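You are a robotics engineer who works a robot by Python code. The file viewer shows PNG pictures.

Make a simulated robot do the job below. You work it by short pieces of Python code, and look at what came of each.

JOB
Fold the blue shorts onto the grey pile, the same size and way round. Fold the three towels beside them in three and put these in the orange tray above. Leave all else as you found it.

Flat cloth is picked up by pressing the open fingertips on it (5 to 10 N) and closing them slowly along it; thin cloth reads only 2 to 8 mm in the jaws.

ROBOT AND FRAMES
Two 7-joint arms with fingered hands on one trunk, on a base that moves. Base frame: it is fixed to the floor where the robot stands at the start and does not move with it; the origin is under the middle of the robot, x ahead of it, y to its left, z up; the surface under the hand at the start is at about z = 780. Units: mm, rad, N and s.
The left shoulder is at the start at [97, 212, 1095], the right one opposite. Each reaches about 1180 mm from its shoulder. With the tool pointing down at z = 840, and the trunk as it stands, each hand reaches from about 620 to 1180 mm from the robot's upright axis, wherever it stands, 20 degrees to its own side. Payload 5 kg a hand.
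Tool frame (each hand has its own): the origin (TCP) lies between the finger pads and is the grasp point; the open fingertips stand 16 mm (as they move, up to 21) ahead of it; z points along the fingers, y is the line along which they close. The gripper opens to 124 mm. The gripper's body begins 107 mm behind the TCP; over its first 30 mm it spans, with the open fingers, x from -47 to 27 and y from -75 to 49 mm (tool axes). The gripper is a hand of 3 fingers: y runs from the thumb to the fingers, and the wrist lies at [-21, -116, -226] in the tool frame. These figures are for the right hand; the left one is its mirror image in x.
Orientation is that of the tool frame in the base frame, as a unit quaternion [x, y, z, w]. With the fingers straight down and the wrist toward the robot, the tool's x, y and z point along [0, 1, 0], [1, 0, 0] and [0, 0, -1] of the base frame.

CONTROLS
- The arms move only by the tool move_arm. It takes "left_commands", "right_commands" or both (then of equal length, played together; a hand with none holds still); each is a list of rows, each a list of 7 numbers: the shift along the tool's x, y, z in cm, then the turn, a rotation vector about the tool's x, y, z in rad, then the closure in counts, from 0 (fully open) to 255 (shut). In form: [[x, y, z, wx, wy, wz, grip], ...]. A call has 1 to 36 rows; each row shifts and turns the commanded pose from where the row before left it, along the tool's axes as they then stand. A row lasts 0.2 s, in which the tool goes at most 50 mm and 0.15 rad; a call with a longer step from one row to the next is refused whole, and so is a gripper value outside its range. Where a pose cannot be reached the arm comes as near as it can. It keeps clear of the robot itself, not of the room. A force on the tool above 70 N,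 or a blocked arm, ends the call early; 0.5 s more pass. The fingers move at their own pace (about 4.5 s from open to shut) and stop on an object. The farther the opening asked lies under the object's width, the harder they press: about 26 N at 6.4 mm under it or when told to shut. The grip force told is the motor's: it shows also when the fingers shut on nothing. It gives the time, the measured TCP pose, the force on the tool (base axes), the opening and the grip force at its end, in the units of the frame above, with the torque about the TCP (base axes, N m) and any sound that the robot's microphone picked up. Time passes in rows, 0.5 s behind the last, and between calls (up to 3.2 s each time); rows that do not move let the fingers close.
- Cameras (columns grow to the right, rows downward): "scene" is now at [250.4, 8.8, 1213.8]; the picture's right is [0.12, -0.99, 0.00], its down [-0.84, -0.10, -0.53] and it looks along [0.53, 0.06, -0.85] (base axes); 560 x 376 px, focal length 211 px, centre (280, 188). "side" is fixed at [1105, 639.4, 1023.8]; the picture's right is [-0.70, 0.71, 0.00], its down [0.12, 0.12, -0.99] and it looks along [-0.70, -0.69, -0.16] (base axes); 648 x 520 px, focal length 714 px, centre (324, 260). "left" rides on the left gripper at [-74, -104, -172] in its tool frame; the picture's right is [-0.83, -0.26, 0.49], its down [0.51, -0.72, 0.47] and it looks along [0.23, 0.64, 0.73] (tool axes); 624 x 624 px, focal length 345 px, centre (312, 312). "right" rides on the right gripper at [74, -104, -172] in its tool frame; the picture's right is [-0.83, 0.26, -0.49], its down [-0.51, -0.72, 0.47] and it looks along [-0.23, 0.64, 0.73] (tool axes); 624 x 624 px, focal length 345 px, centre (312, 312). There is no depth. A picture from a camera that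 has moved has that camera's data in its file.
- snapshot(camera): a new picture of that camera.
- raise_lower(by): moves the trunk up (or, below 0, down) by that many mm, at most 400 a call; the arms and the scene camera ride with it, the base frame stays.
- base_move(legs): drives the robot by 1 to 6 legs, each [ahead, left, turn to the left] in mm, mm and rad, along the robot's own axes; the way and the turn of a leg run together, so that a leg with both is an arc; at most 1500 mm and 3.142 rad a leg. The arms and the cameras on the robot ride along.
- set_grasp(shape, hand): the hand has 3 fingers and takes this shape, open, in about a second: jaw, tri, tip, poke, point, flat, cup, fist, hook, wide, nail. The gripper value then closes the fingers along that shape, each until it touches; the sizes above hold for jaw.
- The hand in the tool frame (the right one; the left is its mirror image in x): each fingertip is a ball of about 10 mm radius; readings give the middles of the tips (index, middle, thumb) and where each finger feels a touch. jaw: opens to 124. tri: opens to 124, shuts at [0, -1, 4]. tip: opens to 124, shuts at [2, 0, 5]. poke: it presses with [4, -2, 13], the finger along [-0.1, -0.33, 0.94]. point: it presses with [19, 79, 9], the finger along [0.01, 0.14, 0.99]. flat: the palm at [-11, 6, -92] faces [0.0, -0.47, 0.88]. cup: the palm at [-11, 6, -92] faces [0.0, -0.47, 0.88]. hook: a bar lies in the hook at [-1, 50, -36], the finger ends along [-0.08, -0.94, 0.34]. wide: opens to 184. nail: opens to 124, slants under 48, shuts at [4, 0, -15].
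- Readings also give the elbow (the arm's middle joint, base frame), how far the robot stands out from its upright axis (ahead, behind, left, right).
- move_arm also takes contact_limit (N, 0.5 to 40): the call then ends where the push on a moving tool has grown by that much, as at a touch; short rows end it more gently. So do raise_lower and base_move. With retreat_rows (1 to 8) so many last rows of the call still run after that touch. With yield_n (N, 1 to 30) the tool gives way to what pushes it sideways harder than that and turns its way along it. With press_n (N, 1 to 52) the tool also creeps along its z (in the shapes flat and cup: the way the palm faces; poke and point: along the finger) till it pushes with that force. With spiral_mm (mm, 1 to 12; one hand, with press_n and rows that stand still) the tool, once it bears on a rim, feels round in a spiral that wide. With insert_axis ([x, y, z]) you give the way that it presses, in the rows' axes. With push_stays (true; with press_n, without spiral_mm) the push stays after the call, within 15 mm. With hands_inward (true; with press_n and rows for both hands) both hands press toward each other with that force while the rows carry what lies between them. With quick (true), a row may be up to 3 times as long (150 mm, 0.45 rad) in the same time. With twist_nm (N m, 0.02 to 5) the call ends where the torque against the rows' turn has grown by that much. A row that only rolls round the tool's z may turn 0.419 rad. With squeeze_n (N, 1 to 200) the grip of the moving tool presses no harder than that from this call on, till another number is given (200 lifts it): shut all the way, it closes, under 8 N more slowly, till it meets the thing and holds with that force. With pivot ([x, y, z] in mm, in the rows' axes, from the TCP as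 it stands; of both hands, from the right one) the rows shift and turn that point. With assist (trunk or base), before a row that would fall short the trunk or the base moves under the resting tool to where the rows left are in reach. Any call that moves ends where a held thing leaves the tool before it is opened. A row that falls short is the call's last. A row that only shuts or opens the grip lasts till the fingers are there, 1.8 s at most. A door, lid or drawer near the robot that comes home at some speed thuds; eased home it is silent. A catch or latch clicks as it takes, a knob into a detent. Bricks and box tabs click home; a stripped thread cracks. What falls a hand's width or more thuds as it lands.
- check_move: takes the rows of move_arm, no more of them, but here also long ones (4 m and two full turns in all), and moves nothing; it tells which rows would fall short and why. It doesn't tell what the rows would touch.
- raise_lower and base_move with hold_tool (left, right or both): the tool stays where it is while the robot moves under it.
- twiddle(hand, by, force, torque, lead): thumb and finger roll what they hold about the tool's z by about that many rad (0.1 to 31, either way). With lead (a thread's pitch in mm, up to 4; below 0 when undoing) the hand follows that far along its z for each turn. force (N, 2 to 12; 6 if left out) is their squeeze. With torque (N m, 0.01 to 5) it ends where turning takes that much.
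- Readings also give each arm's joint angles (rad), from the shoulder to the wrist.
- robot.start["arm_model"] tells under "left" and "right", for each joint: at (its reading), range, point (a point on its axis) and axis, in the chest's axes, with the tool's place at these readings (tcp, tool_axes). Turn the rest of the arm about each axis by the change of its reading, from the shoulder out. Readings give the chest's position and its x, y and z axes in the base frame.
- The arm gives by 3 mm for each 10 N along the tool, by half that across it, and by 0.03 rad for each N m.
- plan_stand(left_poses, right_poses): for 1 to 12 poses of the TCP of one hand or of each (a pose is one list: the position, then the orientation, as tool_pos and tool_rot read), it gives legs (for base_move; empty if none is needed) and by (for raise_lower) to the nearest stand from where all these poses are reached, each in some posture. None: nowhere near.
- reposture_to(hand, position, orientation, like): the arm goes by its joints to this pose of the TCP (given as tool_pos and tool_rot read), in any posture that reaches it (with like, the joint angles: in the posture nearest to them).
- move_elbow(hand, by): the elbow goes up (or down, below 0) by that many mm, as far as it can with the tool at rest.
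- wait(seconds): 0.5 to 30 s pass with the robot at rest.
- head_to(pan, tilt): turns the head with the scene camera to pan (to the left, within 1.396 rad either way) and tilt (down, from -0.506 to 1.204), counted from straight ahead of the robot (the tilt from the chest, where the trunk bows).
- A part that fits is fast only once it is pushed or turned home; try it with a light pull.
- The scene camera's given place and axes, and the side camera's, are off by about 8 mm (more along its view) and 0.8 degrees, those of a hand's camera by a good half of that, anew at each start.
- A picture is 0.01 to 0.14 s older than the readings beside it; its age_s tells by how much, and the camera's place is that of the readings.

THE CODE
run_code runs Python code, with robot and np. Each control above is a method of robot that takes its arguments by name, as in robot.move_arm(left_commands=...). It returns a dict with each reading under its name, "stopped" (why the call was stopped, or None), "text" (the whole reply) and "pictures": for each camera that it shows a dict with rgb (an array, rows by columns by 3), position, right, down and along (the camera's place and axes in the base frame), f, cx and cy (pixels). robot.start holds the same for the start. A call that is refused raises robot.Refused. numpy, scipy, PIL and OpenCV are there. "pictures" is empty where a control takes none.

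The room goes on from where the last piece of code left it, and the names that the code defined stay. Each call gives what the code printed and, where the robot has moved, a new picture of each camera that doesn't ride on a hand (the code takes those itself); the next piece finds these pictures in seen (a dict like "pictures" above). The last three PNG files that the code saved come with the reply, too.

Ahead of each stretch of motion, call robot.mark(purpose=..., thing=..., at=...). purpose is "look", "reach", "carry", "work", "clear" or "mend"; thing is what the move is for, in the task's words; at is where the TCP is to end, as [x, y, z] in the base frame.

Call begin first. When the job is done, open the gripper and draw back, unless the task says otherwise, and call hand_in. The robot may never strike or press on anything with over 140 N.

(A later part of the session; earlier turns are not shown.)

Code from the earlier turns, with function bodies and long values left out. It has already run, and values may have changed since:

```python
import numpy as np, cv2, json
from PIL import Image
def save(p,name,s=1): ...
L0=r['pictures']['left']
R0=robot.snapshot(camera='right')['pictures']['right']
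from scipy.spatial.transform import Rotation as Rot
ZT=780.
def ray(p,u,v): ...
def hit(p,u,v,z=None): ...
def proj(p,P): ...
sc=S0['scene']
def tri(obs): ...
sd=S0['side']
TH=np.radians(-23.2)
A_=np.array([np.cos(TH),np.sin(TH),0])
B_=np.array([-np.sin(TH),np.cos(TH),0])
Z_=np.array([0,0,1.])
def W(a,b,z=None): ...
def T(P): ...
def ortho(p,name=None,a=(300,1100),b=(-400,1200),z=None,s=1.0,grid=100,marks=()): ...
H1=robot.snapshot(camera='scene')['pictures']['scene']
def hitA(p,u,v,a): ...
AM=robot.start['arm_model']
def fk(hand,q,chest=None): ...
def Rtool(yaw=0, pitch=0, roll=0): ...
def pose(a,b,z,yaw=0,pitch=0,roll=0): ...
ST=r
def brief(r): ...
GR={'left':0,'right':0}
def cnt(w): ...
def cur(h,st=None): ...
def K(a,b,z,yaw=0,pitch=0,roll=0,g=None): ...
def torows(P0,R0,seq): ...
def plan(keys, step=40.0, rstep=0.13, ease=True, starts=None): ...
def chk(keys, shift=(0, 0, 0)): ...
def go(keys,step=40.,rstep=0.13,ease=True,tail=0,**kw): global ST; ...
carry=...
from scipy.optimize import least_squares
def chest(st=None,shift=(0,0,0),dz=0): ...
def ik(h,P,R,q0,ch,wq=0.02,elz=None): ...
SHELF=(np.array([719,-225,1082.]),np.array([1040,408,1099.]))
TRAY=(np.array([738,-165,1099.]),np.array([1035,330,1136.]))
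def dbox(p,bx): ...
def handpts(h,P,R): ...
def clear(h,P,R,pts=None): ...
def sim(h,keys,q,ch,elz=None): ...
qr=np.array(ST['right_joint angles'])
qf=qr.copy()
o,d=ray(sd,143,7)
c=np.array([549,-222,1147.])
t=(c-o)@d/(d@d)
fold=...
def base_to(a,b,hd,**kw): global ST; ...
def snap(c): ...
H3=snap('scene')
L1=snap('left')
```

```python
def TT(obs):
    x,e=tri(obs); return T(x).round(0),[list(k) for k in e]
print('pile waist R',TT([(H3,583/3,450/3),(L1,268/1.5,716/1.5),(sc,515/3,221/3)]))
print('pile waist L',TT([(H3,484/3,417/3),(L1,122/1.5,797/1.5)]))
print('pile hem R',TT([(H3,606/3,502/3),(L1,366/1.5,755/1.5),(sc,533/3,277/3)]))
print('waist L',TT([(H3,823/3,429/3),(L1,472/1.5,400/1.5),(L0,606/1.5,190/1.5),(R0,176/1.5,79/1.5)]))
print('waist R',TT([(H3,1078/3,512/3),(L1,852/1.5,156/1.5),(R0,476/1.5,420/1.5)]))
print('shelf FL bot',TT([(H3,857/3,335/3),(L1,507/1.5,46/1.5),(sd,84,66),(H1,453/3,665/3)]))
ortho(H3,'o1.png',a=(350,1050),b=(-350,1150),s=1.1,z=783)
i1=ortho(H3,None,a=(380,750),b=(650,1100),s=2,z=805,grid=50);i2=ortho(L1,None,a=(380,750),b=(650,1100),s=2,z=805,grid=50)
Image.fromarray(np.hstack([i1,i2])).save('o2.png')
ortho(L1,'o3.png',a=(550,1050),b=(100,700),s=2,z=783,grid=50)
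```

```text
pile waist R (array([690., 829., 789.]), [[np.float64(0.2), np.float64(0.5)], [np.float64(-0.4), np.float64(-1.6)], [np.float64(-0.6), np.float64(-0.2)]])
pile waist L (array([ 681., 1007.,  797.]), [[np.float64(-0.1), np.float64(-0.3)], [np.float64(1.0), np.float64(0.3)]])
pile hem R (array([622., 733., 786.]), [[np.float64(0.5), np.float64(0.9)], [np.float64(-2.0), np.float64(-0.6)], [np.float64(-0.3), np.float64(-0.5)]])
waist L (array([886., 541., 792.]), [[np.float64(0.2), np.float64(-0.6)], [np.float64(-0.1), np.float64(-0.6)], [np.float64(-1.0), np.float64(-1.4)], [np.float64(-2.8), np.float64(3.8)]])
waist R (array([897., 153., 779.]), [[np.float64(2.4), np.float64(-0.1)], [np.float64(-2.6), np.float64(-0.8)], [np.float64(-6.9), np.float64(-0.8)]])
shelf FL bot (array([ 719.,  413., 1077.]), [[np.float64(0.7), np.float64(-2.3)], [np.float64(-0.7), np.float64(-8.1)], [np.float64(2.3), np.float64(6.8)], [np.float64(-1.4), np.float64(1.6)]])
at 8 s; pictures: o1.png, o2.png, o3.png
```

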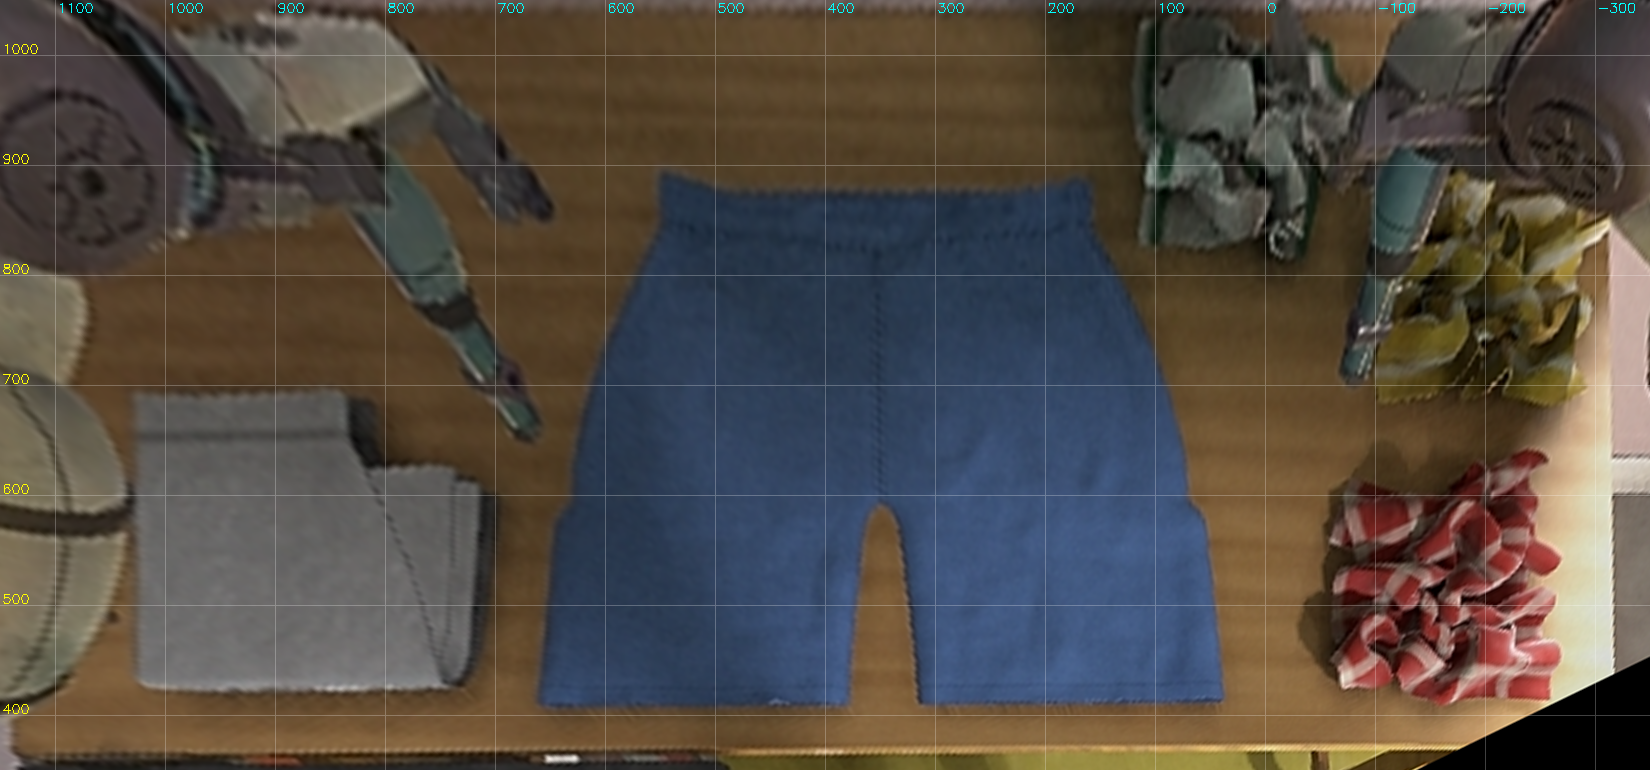

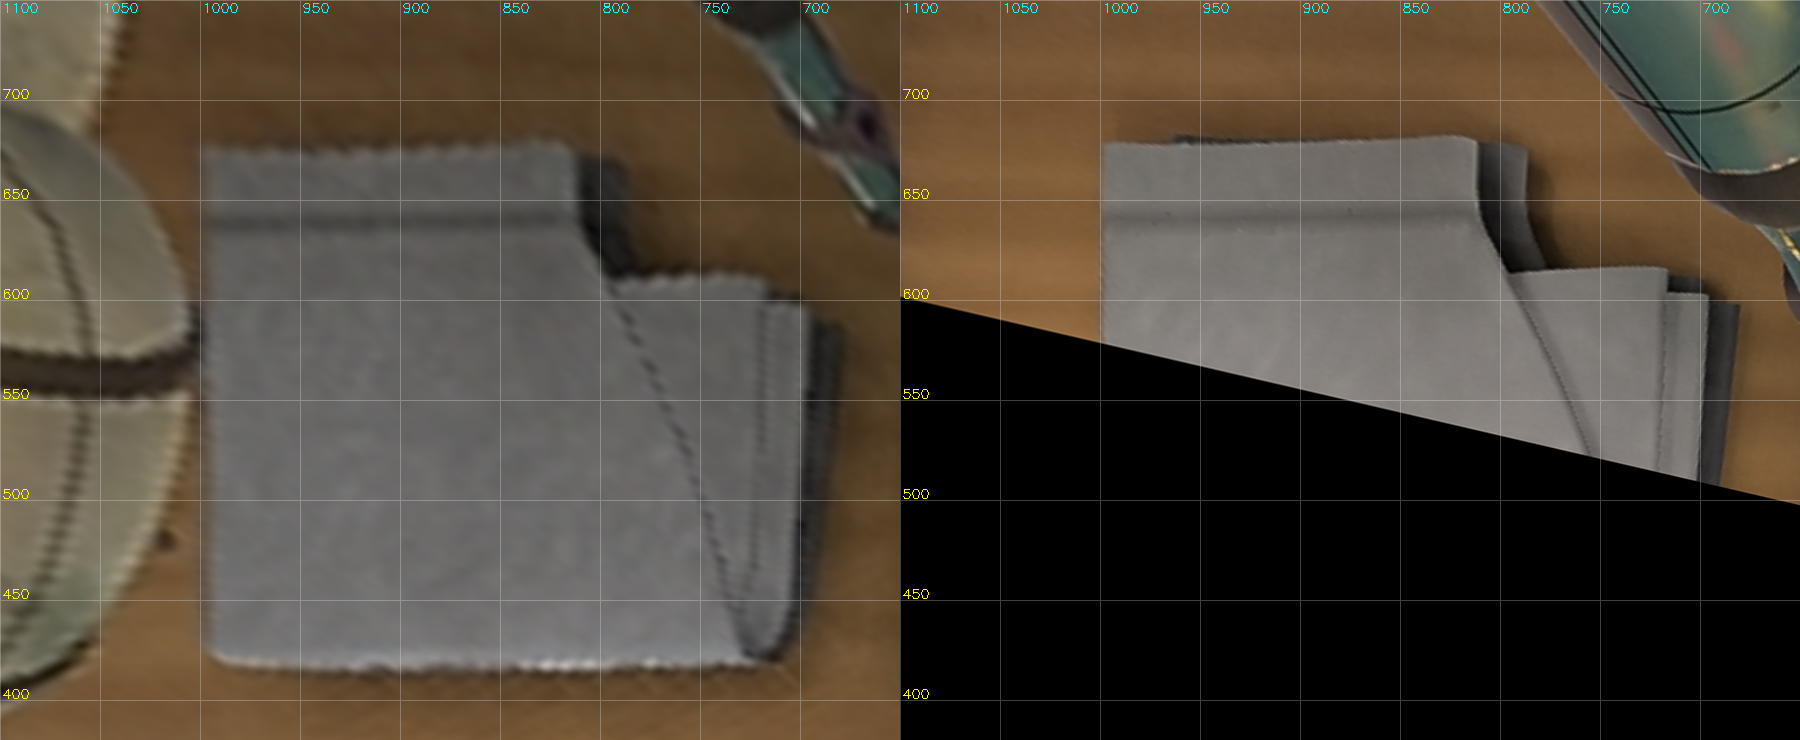

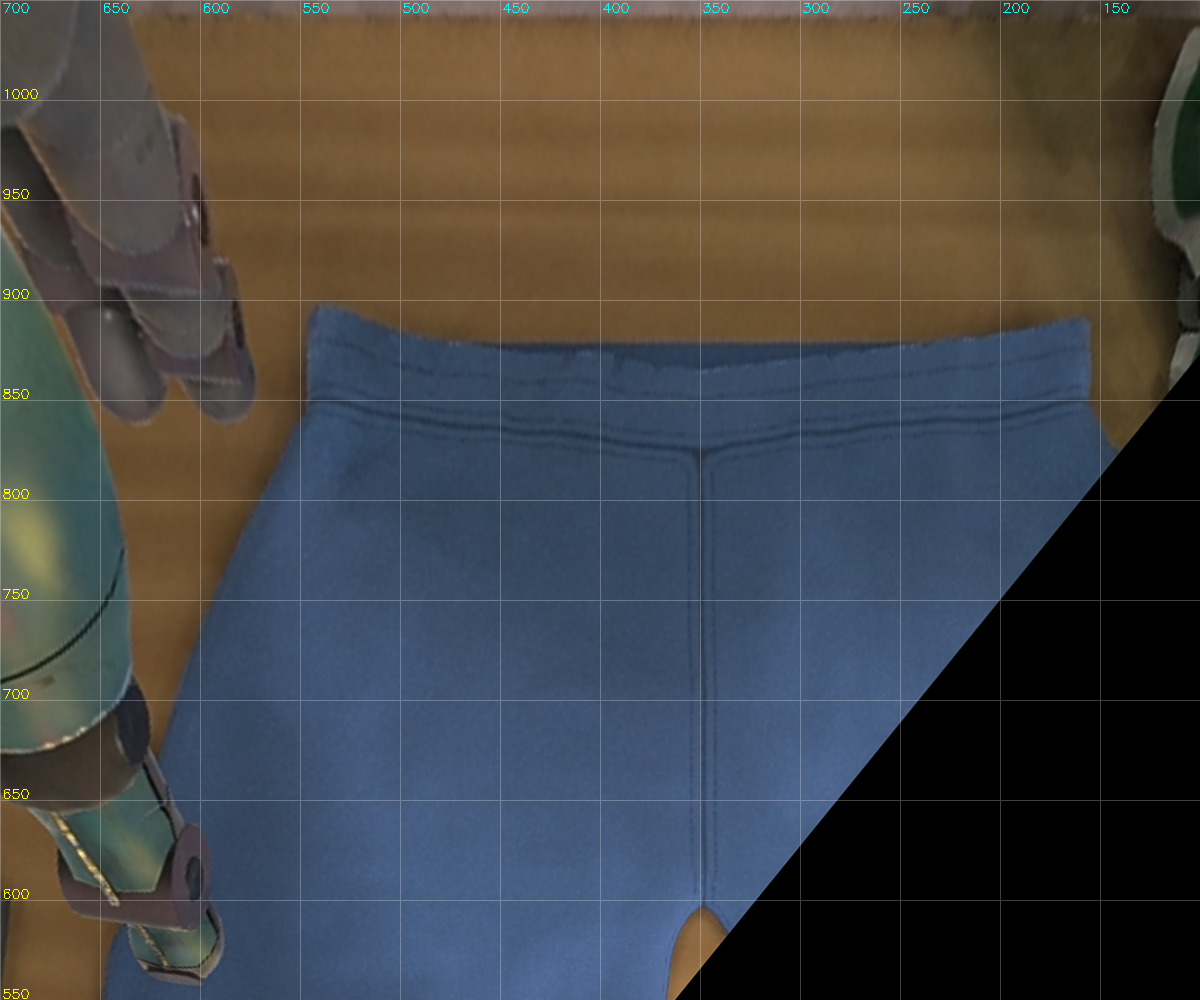

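```python
SHELF=(np.array([717,-225,1076.]),np.array([1040,413,1099.]))
ch=chest()
for ka,kb in [(K(520,150,980,20),K(440,400,930,70)),(K(540,120,950,30),K(450,330,930,60))]:
    qa,e,er,pts=ik('right',ka[0],ka[1],np.array(ST['right_joint angles']),ch); 
    q2=qa.copy(); q2[4]+=np.pi; q2[5]*=-1; q2[6]+=np.pi
    qb,e2,er2,pts=ik('right',kb[0],kb[1],q2,ch)
    print(qa.round(2),qb.round(2),e,e2)
    for t in np.linspace(0,1,9):
        P,R,pts=fk('right',qa*(1-t)+qb*t,ch); print(T(P).round(0),'line',T(ka[0]*(1-t)+kb[0]*t).round(0),'elbow',T(pts[3]).round(0),clear('right',P,R,pts))
```

```text
[ 1.32  0.64 -1.05  2.5  -2.5   1.79 -2.06] [ 1.38  0.22 -1.3   2.2   0.76 -1.44  0.52] 0.00848436471292305 0.008891980702821786
[520. 150. 980.] line [520. 150. 980.] elbow [ 418. -311. 1018.] (121, 178)
[ 412.  276. 1005.] line [510. 181. 974.] elbow [ 429. -289. 1011.] (198, 171)
[ 322.  349. 1106.] line [500. 212. 968.] elbow [ 439. -267. 1005.] (215, 165)
[ 317.  381. 1232.] line [490. 244. 961.] elbow [ 449. -244. 1000.] (209, 160)
[ 398.  401. 1304.] line [480. 275. 955.] elbow [ 457. -220.  996.] (201, 156)
[ 502.  429. 1278.] line [470. 306. 949.] elbow [ 465. -196.  992.] (197, 152)
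[ 558.  453. 1166.] line [460. 337. 942.] elbow [ 472. -171.  989.] (193, 149)
[ 530.  449. 1028.] line [450. 369. 936.] elbow [ 477. -146.  988.] (195, 148)
[440. 400. 930.] line [440. 400. 930.] elbow [ 482. -121.  987.] (192, 147)
[ 1.27  0.78 -1.02  2.45 -2.43  1.53 -2.28] [ 1.34  0.35 -1.27  2.33  0.7  -1.5   0.65] 0.0024632123098528966 0.005098822540723112
[540. 120. 950.] line [540. 120. 950.] elbow [ 373. -368. 1030.] (117, 190)
[438. 251. 998.] line [529. 146. 948.] elbow [ 387. -347. 1020.] (174, 180)
[ 368.  321. 1115.] line [517. 172. 945.] elbow [ 400. -326. 1012.] (215, 172)
[ 381.  343. 1236.] line [506. 199. 942.] elbow [ 413. -304. 1005.] (214, 165)
[ 464.  347. 1292.] line [495. 225. 940.] elbow [ 424. -282.  998.] (171, 158)
[ 555.  357. 1252.] line [484. 251. 938.] elbow [ 435. -259.  993.] (182, 153)
[ 590.  371. 1141.] line [472. 277. 935.] elbow [ 445. -235.  989.] (172, 149)
[ 547.  368. 1016.] line [461. 304. 932.] elbow [ 454. -210.  985.] (159, 145)
[450. 330. 930.] line [450. 330. 930.] elbow [ 462. -186.  983.] (212, 143)
at 8 s; pictures: none, as the robot has not moved
```

```python
robot.mark(purpose="reach",thing="blue shorts, left waist corner and hem corner",at=list(W(862,533,850)))
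g44=cnt(44)
go({'left':[K(740,560,940,-40,g=g44/2),K(862,533,850,-80,g=g44)],'right':[K(600,50,960,10,g=g44/2),K(520,150,980,20,g=g44)]})
brief(ST); print(ST['left_fingertips'],ST['right_fingertips'])
kb=K(440,400,930,70)
q2=np.array(ST['right_joint angles']); q2[4]+=np.pi; q2[5]*=-1; q2[6]+=np.pi
qb,e2,er2,pts=ik('right',kb[0],kb[1],q2,chest()); print(qb.round(2))
try:
    ST=robot.reposture_to(hand='right',position=list(map(float,kb[0])),orientation=list(map(float,Rot.from_matrix(kb[1]).as_quat())),like=list(map(float,qb)))
    brief(ST)
except robot.Refused as e: print('refused',e)
L2=snap('left'); save(L2,'l.png',1.5)
```

```text
stopped None t 11.2
left T [862.7 533.4 849. ] F [-0.2, -0.3, -0.4] w 44.8 ff 0.1 elbow [ 422.  645. 1043.] q [1.354, 0.648, -0.585, 1.007, 1.475, -1.543, -1.316]
right T [520.8 151.6 979.5] F [0.0, 0.1, 0.0] w 42.9 ff 0.0 elbow [ 425. -317. 1036.] q [1.375, 0.654, -1.1, 2.501, -2.482, 1.758, -2.016]
robot [ 27. 158.] 0.2 chest [  77.  159. 1269.] [-454.0, 110.0] [0.8315, -0.3538, -0.4283]
[[-7.5, 31.0, 5.4], [14.9, 30.9, 4.0], [-0.1, -32.5, 3.1]] [[7.6, 30.0, 4.3], [-14.6, 30.7, 5.1], [0.2, -32.3, 4.2]]
[ 1.42  0.23 -1.34  2.21  0.78 -1.41  0.56]
stopped None t 17.3
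left T [863.  534.1 849.6] F [0.0, -0.1, 0.0] w 44.8 ff 0.0 elbow [ 422.  645. 1043.] q [1.354, 0.649, -0.583, 1.011, 1.473, -1.541, -1.314]
right T [439.8 400.4 929.9] F [0.0, 0.3, 0.1] w 44.0 ff 0.2 elbow [ 487. -124.  994.] q [1.398, 0.223, -1.319, 2.208, 0.766, -1.426, 0.541]
robot [ 27. 158.] 0.2 chest [  76.  159. 1269.] [-454.0, 110.0] [0.8315, -0.354, -0.4282]
at 17 s; pictures: scene, side, l.png
```

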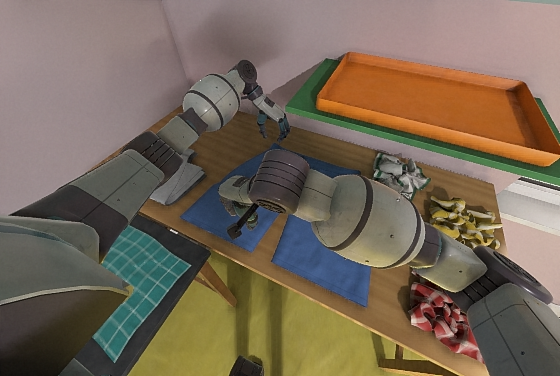

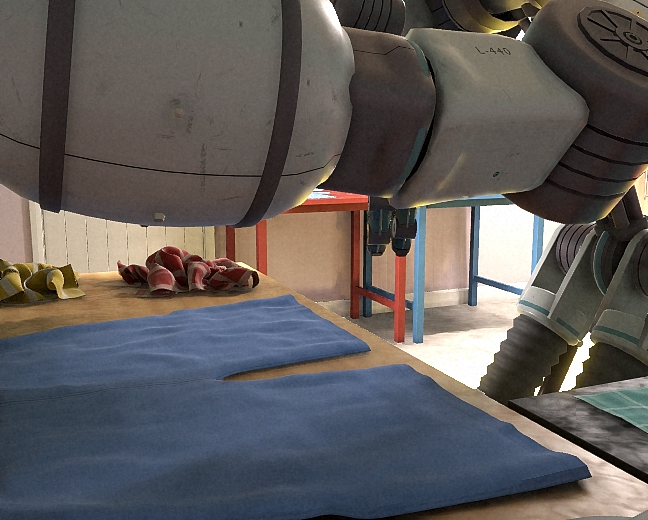

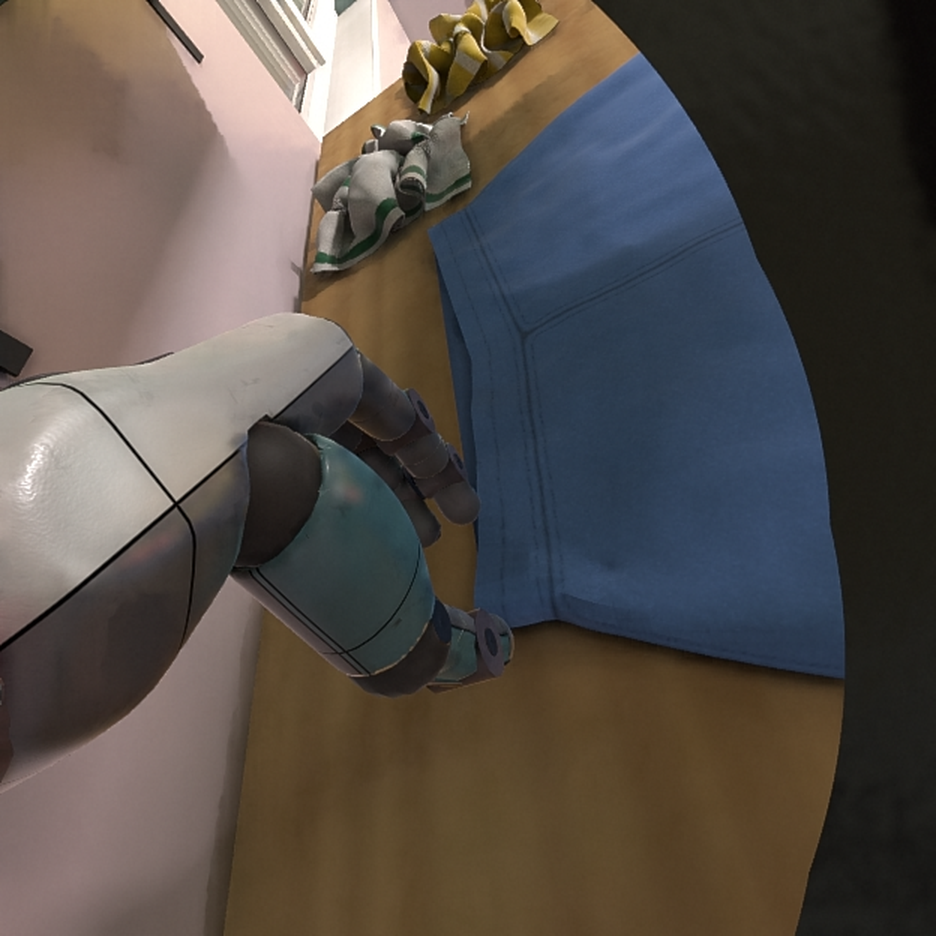

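```python
print('waist band corner',T(hit(L2,556/1.5,618/1.5,786)).round(0),'waist R',T(hit(L2,429/1.5,232/1.5,786)).round(0),'seam',T(hit(L2,526/1.5,334/1.5,786)).round(0))
ST=robot.move_elbow(hand='left',by=100); brief(ST)
keys={'left':[K(856,532,835,-80),K(853,531,815,-80)],'right':[K(434,590,880,85),K(434,636,830,90)]}
print(chk(keys))
```

```text
waist band corner [846. 541. 786.] waist R [886. 154. 786.] seam [823. 347. 786.]
stopped None t 19.1
left T [862.8 534.3 849.7] F [-0.2, -0.3, -0.3] w 44.8 ff 0.0 elbow [ 429.  694. 1141.] q [1.642, 0.808, -1.295, 1.009, 1.988, -1.257, -1.361]
right T [439.8 400.4 929.9] F [-0.1, 0.0, -0.2] w 44.0 ff 0.0 elbow [ 487. -124.  994.] q [1.398, 0.223, -1.321, 2.208, 0.766, -1.426, 0.541]
robot [ 27. 158.] 0.2 chest [  76.  159. 1269.] [-454.0, 110.0] [0.8316, -0.354, -0.4281]
every row is in reach
left fingertips at the last pose, as now bent (base frame): [[978.0, 123.0, 810.0], [1001.0, 118.0, 811.0], [1001.0, 184.0, 811.0]]
right fingertips at the last pose, as now bent (base frame): [[655.0, 445.0, 825.0], [676.0, 436.0, 825.0], [637.0, 382.0, 826.0]]
at 19 s; pictures: scene, side
```

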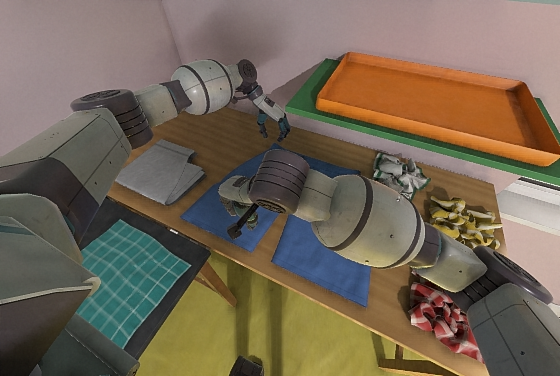

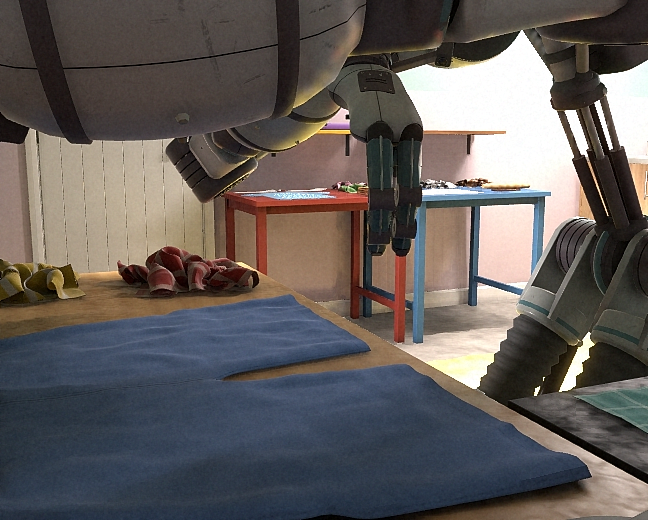

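```python
keys={'left':[K(858,530,835,-80),K(855,527,815,-80)],'right':[K(434,590,880,85),K(434,636,818,90)]}
go(keys); brief(ST)
L2=snap('left'); R2=snap('right')
def tips(h,st=None):
    st=st or ST; P,R=cur(h,st); return [P+R@np.array(t) for t in st[h+'_fingertips']]
def hv(p,h=None,name=None,s=1.5,extra=()):
    im=cv2.resize(p['rgb'],None,fx=s,fy=s,interpolation=cv2.INTER_CUBIC)
    pts=list(extra)
    if h: pts+=[np.array([t[0],t[1],ZT+3]) for t in tips(h)]
    for t in pts:
        uv,w=proj(p,t)
        if w>0: cv2.circle(im,(int((uv[0]+.5)*s),int((uv[1]+.5)*s)),4,(255,0,255),1)
    if name: Image.fromarray(im).save(name)
    return im
hv(L2,'left','l.png'); hv(R2,'right','r.png')
```

```text
stopped None t 21.3
left T [855.5 526.9 814.8] F [-0.2, -0.2, -0.3] w 44.8 ff 0.0 elbow [ 423.  693. 1124.] q [1.593, 0.803, -1.288, 1.016, 1.986, -1.213, -1.393]
right T [434.6 636.  818.1] F [-0.1, -0.3, -0.4] w 44.0 ff 0.1 elbow [ 491.   80. 1025.] q [1.477, -0.202, -1.574, 1.541, 0.929, -1.023, 0.185]
robot [ 27. 158.] 0.2 chest [  76.  159. 1269.] [-454.0, 110.0] [0.8317, -0.3541, -0.4277]
at 21 s; pictures: scene, side, l.png, r.png
```

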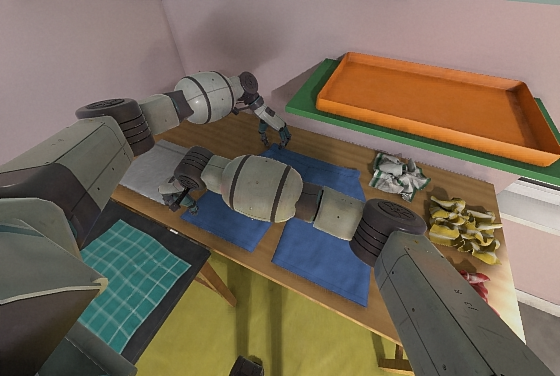

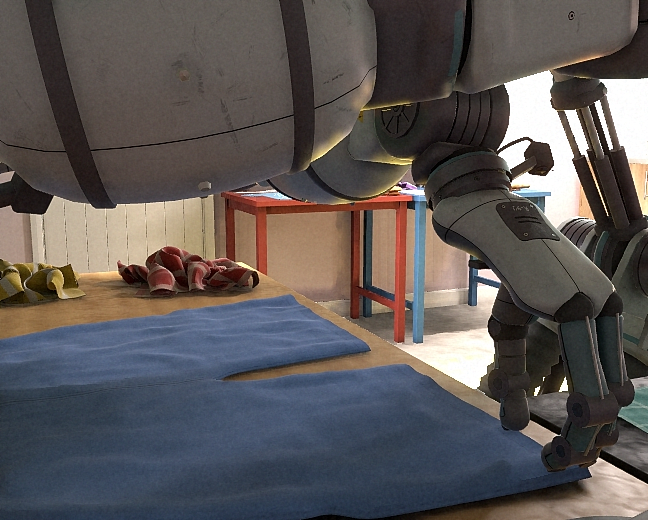

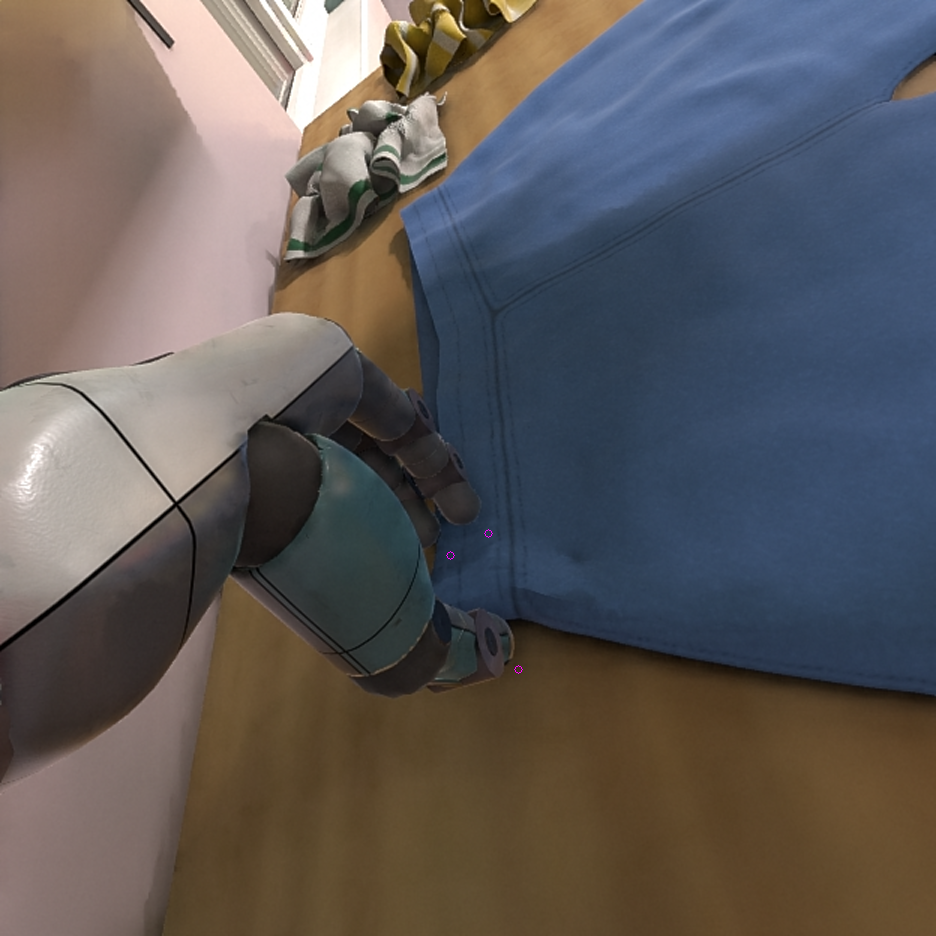

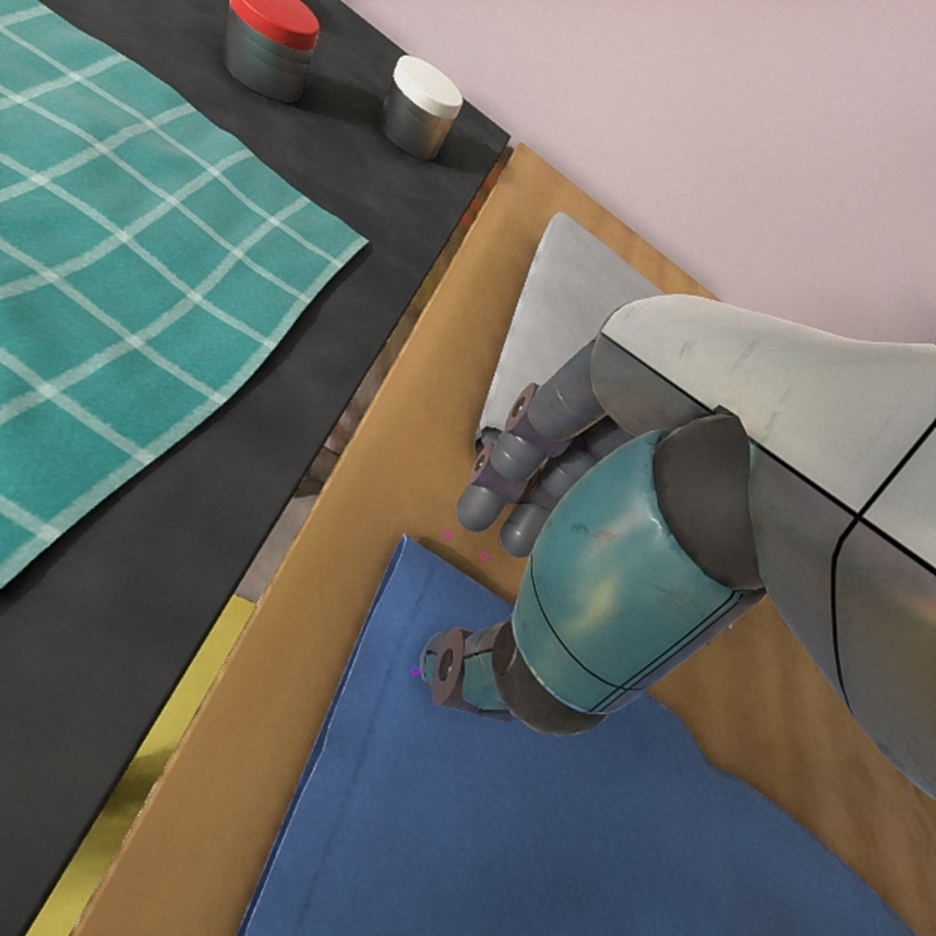

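```python
def press(hands,down,n=7,still=5):
    global ST
    kw={}
    for h in hands:
        d=down[h] if isinstance(down,dict) else down
        kw[h+'_commands']=[[0,0,d/20,0,0,0,GR[h]]]*2+[[0,0,0,0,0,0,GR[h]]]*still
    ST=robot.move_arm(press_n=n,**kw); return ST
def shut(hands,n=7,rows=9,**kw2):
    global ST
    kw={h+'_commands':[[0,0,0,0,0,0,float(round(g))] for g in np.linspace(GR[h],255,rows+1)[1:]]+[[0,0,0,0,0,0,255]]*2 for h in hands}
    if n: kw2['press_n']=n
    ST=robot.move_arm(**kw,**kw2)
    for h in hands: GR[h]=255
    return ST
BOTH=('left','right')
robot.mark(purpose="reach",thing="blue shorts, left waist corner and hem corner",at=list(W(855,527,795)))
press(BOTH,{'left':13,'right':16}); brief(ST)
if min(ST[h+'_contact_force'][2] for h in BOTH)>4:
    shut(BOTH); brief(ST); print(ST['text'])
hv(snap('left'),None,'l.png'); hv(snap('right'),None,'r.png');
```

```text
stopped None t 23.3
left T [855.7 526.8 797.7] F [2.0, 0.5, 8.3] w 42.2 ff 0.0 elbow [ 424.  686. 1114.] q [1.566, 0.787, -1.272, 0.983, 1.99, -1.204, -1.422]
right T [434.6 635.7 794.6] F [-0.2, 0.2, 6.7] w 44.4 ff 0.0 elbow [ 485.   80. 1014.] q [1.45, -0.202, -1.592, 1.51, 0.913, -0.998, 0.168]
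robot [ 27. 158.] 0.2 chest [  75.  159. 1269.] [-454.0, 110.0] [0.8322, -0.354, -0.4269]
stopped None t 29.4
left T [855.8 526.2 797.3] F [-0.1, -0.7, 7.6] w 7.8 ff 26.0 elbow [ 425.  686. 1114.] q [1.567, 0.784, -1.274, 0.983, 1.979, -1.206, -1.415]
right T [434.8 635.9 793.2] F [0.7, -1.2, 7.6] w 3.0 ff 25.7 elbow [ 483.   78. 1011.] q [1.443, -0.199, -1.59, 1.511, 0.906, -0.991, 0.164]
robot [ 27. 158.] 0.2 chest [  75.  159. 1269.] [-454.0, 110.0] [0.8322, -0.354, -0.4269]
t: 29.4
left_tool_pos: [993.9, 146.5, 797.3]
left_tool_rot: [0.993, -0.117, 0.003, 0.003]
left_contact_force: [-0.1, -0.7, 7.6]
left_mean force: [-0.68, -0.67, 6.97]
left_ft_torque: [-0.11, 0.04, 0.03]
left_gripper_width: 7.8
left_finger_force: 26.0
left_shape: jaw
left_fingertips: [[-9.8, 12.1, 3.7], [14.6, 11.9, 2.9], [-0.6, -6.6, 1.0]]
left_joint angles: [1.567, 0.784, -1.274, 0.983, 1.979, -1.206, -1.415]
left_elbow: [660.9, 463.0, 1113.9]
right_tool_pos: [650.1, 413.2, 793.2]
right_tool_rot: [0.204, 0.979, 0.0, 0.002]
right_contact_force: [0.7, -1.2, 7.6]
right_mean force: [0.23, -0.1, 6.7]
right_ft_torque: [0.07, -0.02, -0.02]
right_gripper_width: 3.0
right_finger_force: 25.7
right_shape: jaw
right_fingertips: [[8.9, 7.9, 4.3], [-15.6, 7.3, 3.0], [-0.8, -2.6, 0.2]]
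right_joint angles: [1.443, -0.199, -1.59, 1.511, 0.906, -0.991, 0.164]
right_elbow: [474.9, -118.2, 1011.0]
left joints allow a turn about the tool's z of: [1.047, -2.967]
right joints allow a turn about the tool's z of: [1.396, -1.047]
trunk travel left (down, up): [-454.0, 110.0]
robot x, y, heading: [86.9, 134.2, -0.402]
stands out: [880.0, 260.0, 630.0, 290.0]
chest position: [131.3, 116.2, 1269.1]
chest axes: [[0.8322, -0.354, -0.4269], [0.3918, 0.9201, 0.0008], [0.3925, -0.1679, 0.9043]]
head pan, tilt: [0.449, 0.901]
at 29 s; pictures: scene, side, l.png, r.png
```

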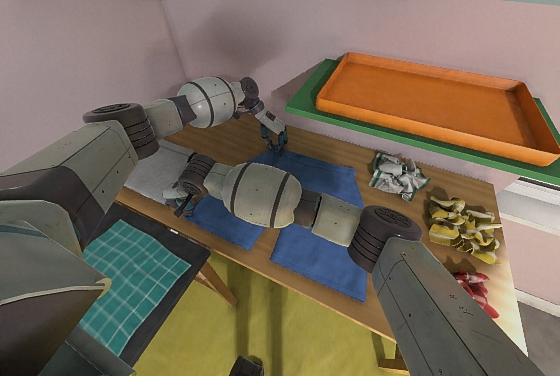

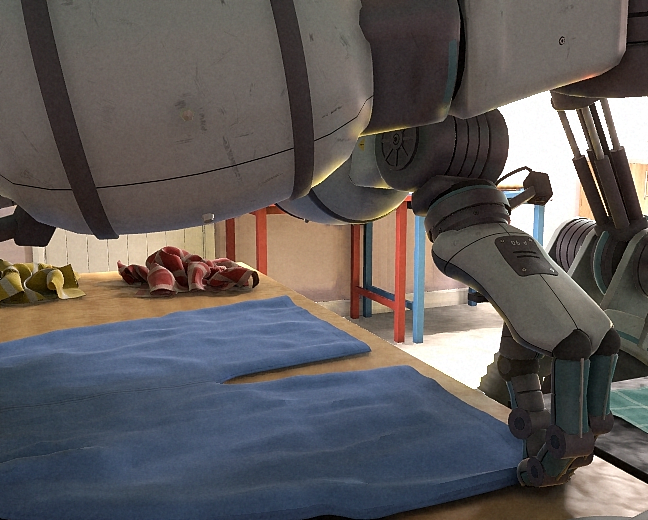

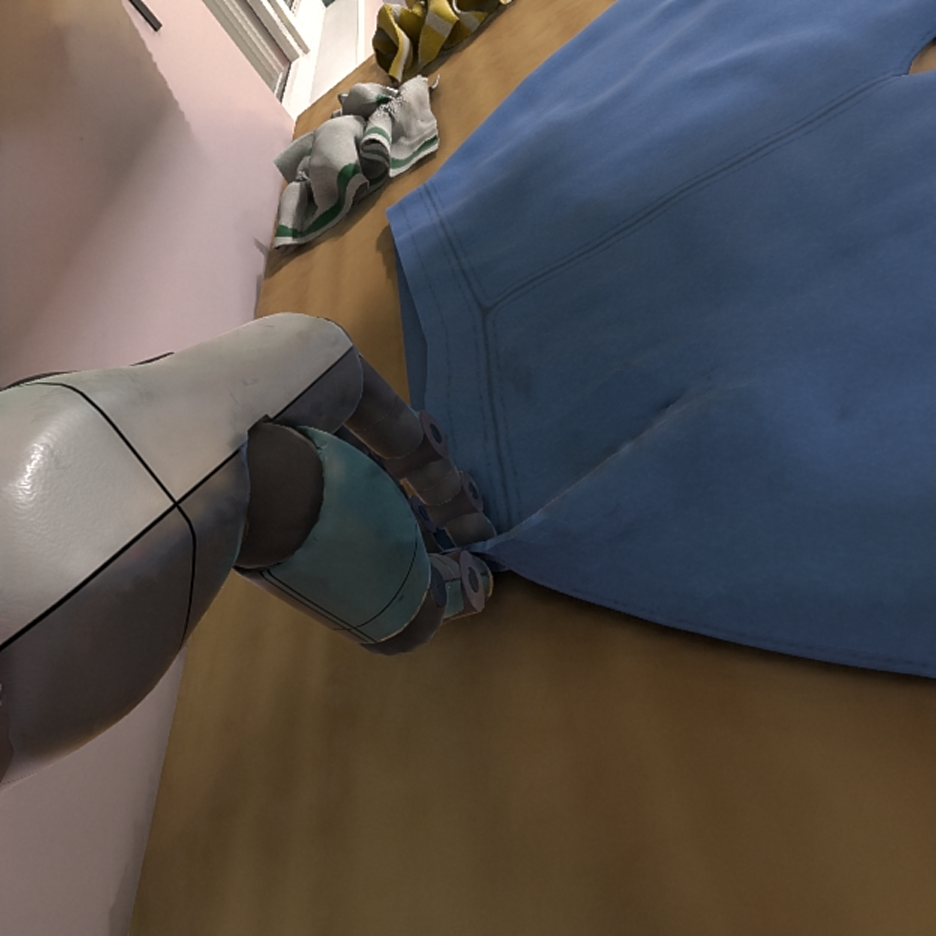

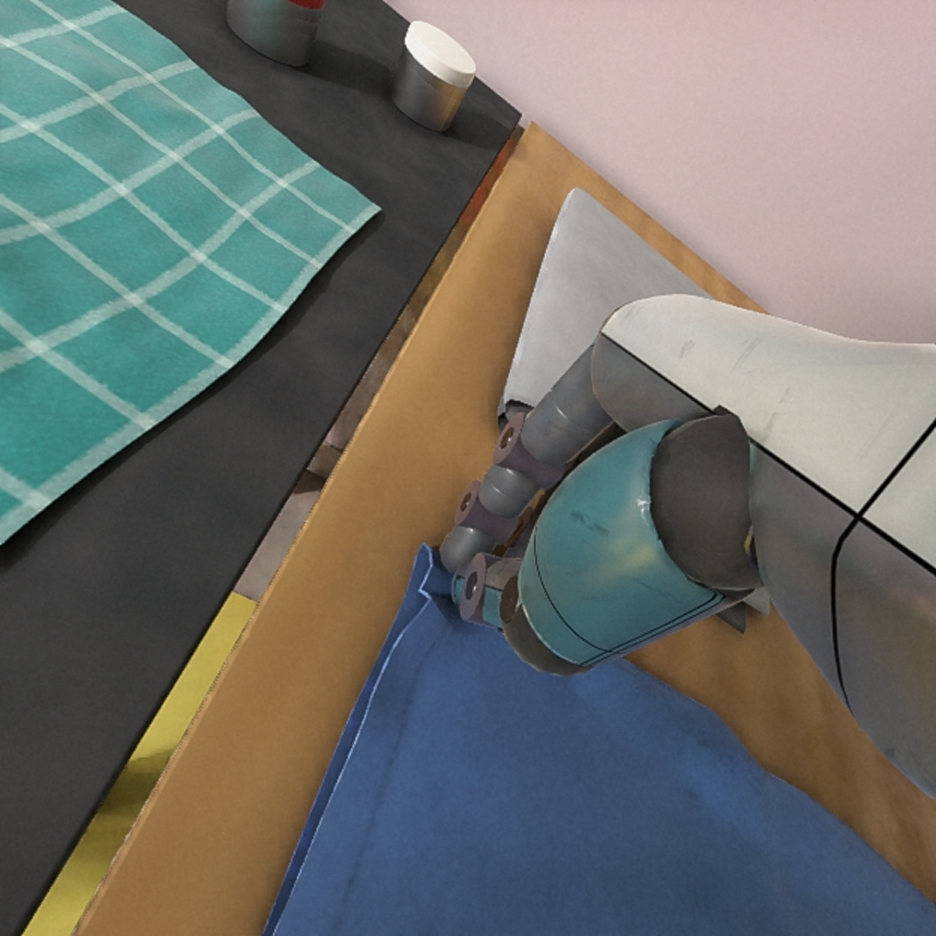

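```python
fold={'left':[K(856,515,840,-80,8),K(856,450,885,-82,20),K(856,350,893,-85,30),K(856,250,853,-88,30),K(856,192,815,-90,20)],
      'right':[K(435,612,865,90),K(435,510,950,90,5),K(435,345,975,90,12),K(435,180,915,90,20),K(435,88,815,90,22)]}
print(chk(fold))
sim('left',fold['left'],ST['left_joint angles'],chest()); sim('right',fold['right'],ST['right_joint angles'],chest())
robot.mark(purpose="work",thing="blue shorts: fold the left half onto the right",at=list(W(856,192,815)))
go({h:fold[h][:3] for h in BOTH},step=28); brief(ST)
hv(snap('left'),None,'l.png'); hv(snap('right'),None,'r.png');
```

```text
every row is in reach
left fingertips at the last pose, as now bent (base frame): [[849.0, -168.0, 810.0], [872.0, -177.0, 810.0], [864.0, -154.0, 806.0]]
right fingertips at the last pose, as now bent (base frame): [[432.0, -80.0, 812.0], [454.0, -91.0, 812.0], [436.0, -95.0, 811.0]]
left [856. 515. 840.] err 0.0 0.0 q [ 1.56  0.81 -1.21  1.    2.08 -1.24 -1.44] elbow [ 416.  695. 1118.] clear shelf,table (126, 93)
left [856. 450. 885.] err 0.0 0.0 q [ 1.52  0.8  -1.12  1.06  2.23 -1.24 -1.46] elbow [ 414.  691. 1107.] clear shelf,table (64, 147)
left [856. 350. 893.] err 0.0 0.0 q [ 1.47  0.71 -1.06  1.09  2.32 -1.19 -1.49] elbow [ 429.  659. 1077.] clear shelf,table (45, 140)
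left [856. 250. 853.] err 0.0 0.0 q [ 1.45  0.58 -1.1   1.07  2.28 -1.13 -1.5 ] elbow [ 455.  606. 1053.] clear shelf,table (37, 100)
left [856. 192. 815.] err 0.0 0.0 q [ 1.51  0.49 -1.23  1.06  2.13 -1.06 -1.39] elbow [ 483.  565. 1062.] clear shelf,table (2, 77)
right [435. 612. 865.] err 0.0 0.0 q [ 1.52 -0.16 -1.52  1.64  0.96 -1.09  0.21] elbow [ 505.   59. 1041.] clear shelf,table (155, 110)
right [435. 510. 950.] err 0.0 0.0 q [ 1.56  0.07 -1.41  1.97  1.01 -1.14  0.26] elbow [ 528.  -49. 1057.] clear shelf,table (130, 200)
right [435. 345. 975.] err 0.0 0.0 q [ 1.51  0.48 -1.31  2.3   1.11 -1.02  0.16] elbow [ 484. -242. 1054.] clear shelf,table (175, 214)
right [435. 180. 915.] err 0.0 0.0 q [ 1.32  0.98 -1.29  2.39  1.39 -0.67 -0.36] elbow [ 328. -430. 1078.] clear shelf,table (199, 177)
right [435.  88. 815.] err 0.0 0.0 q [ 1.08  1.15 -1.25  2.25  1.75 -0.56 -0.98] elbow [ 238. -475. 1084.] clear shelf,table (216, 74)
STOPPED stopped in row 4 (right hand): the held thing left the tool; the commanded pose is now the measured one
off left 175.0 0.395
off right 288.4 0.21
stopped stopped in row 4 (right hand): the held thing left the tool; the commanded pose is now the measured one t 30.8
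left T [855.9 515.5 836.1] F [-0.4, -0.3, -0.7] w 5.9 ff 26.0 elbow [ 416.  694. 1115.] q [1.552, 0.806, -1.194, 1.002, 2.072, -1.246, -1.436]
right T [435.6 610.3 862.1] F [0.3, -0.1, 0.0] w 0.0 ff 11.1 elbow [ 505.   57. 1040.] q [1.515, -0.152, -1.527, 1.646, 0.963, -1.082, 0.204]
robot [ 27. 158.] 0.2 chest [  76.  160. 1270.] [-454.0, 109.0] [0.8321, -0.3543, -0.4268]
at 31 s; pictures: scene, side, l.png, r.png
```

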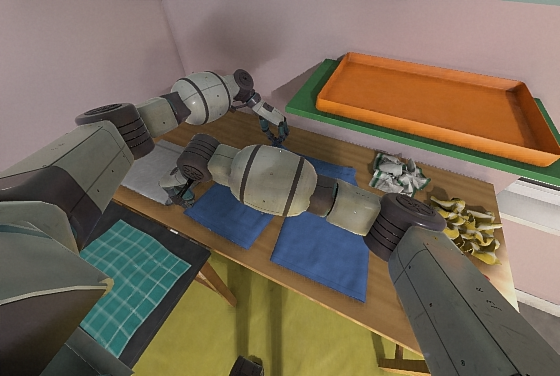

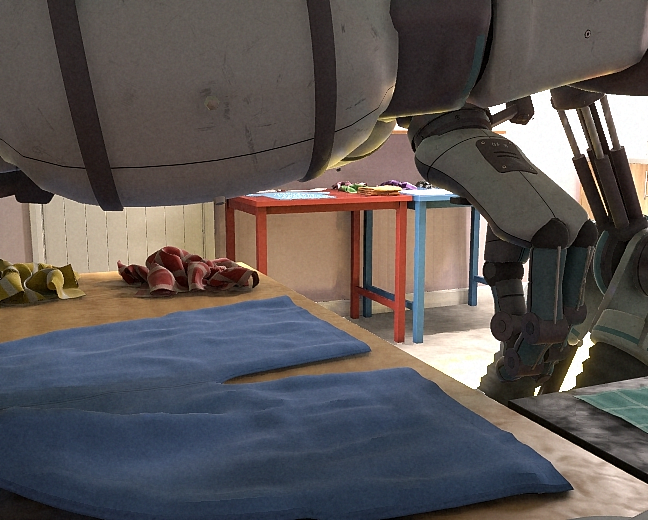

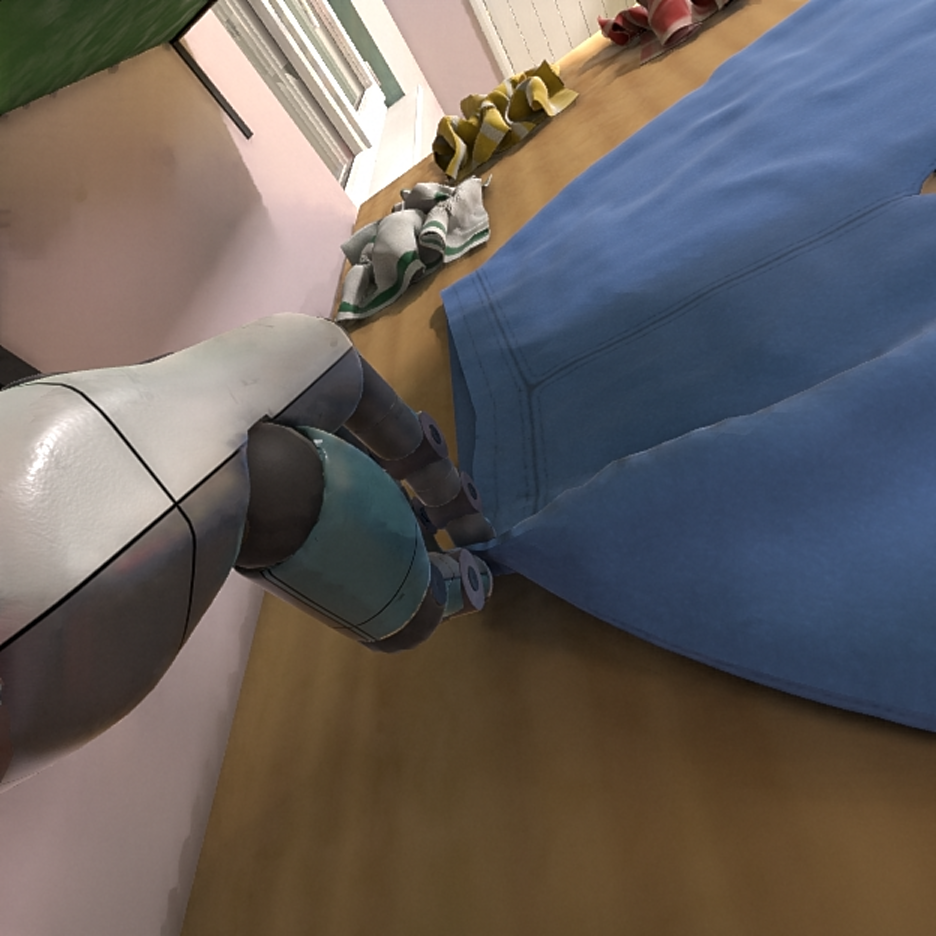

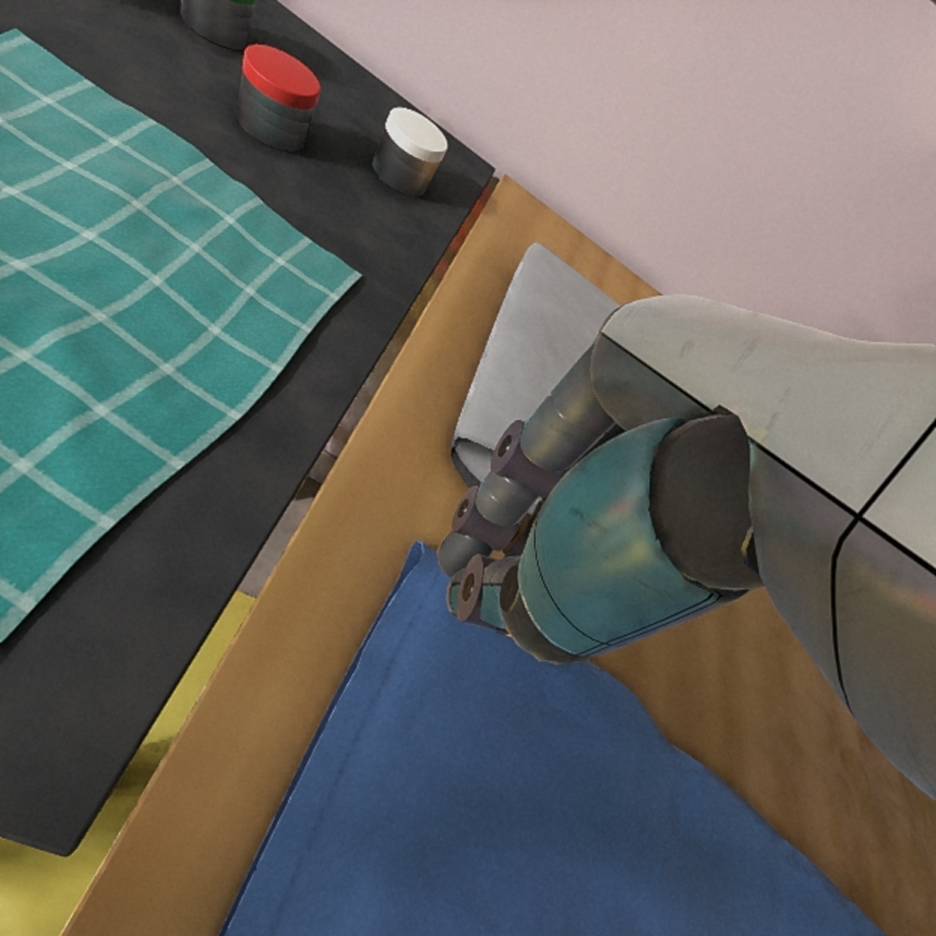

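```python
R2=snap('right')
for n,(u,v) in dict(corner=(416,542),hem=(225,930),side=(610,672),side2=(680,748)).items(): print(n,T(hit(R2,u/1.5,v/1.5,783)).round(0))
print(T(hit(snap('side'),572,489,783)).round(0))
ortho(R2,'o1.png',a=(350,700),b=(450,800),s=2.5,z=783,grid=50);
```

```text
corner [427. 657. 783.]
hem [416. 483. 783.]
side [573. 643. 783.]
side2 [632. 620. 783.]
[427. 655. 783.]
at 31 s; pictures: o1.png
```

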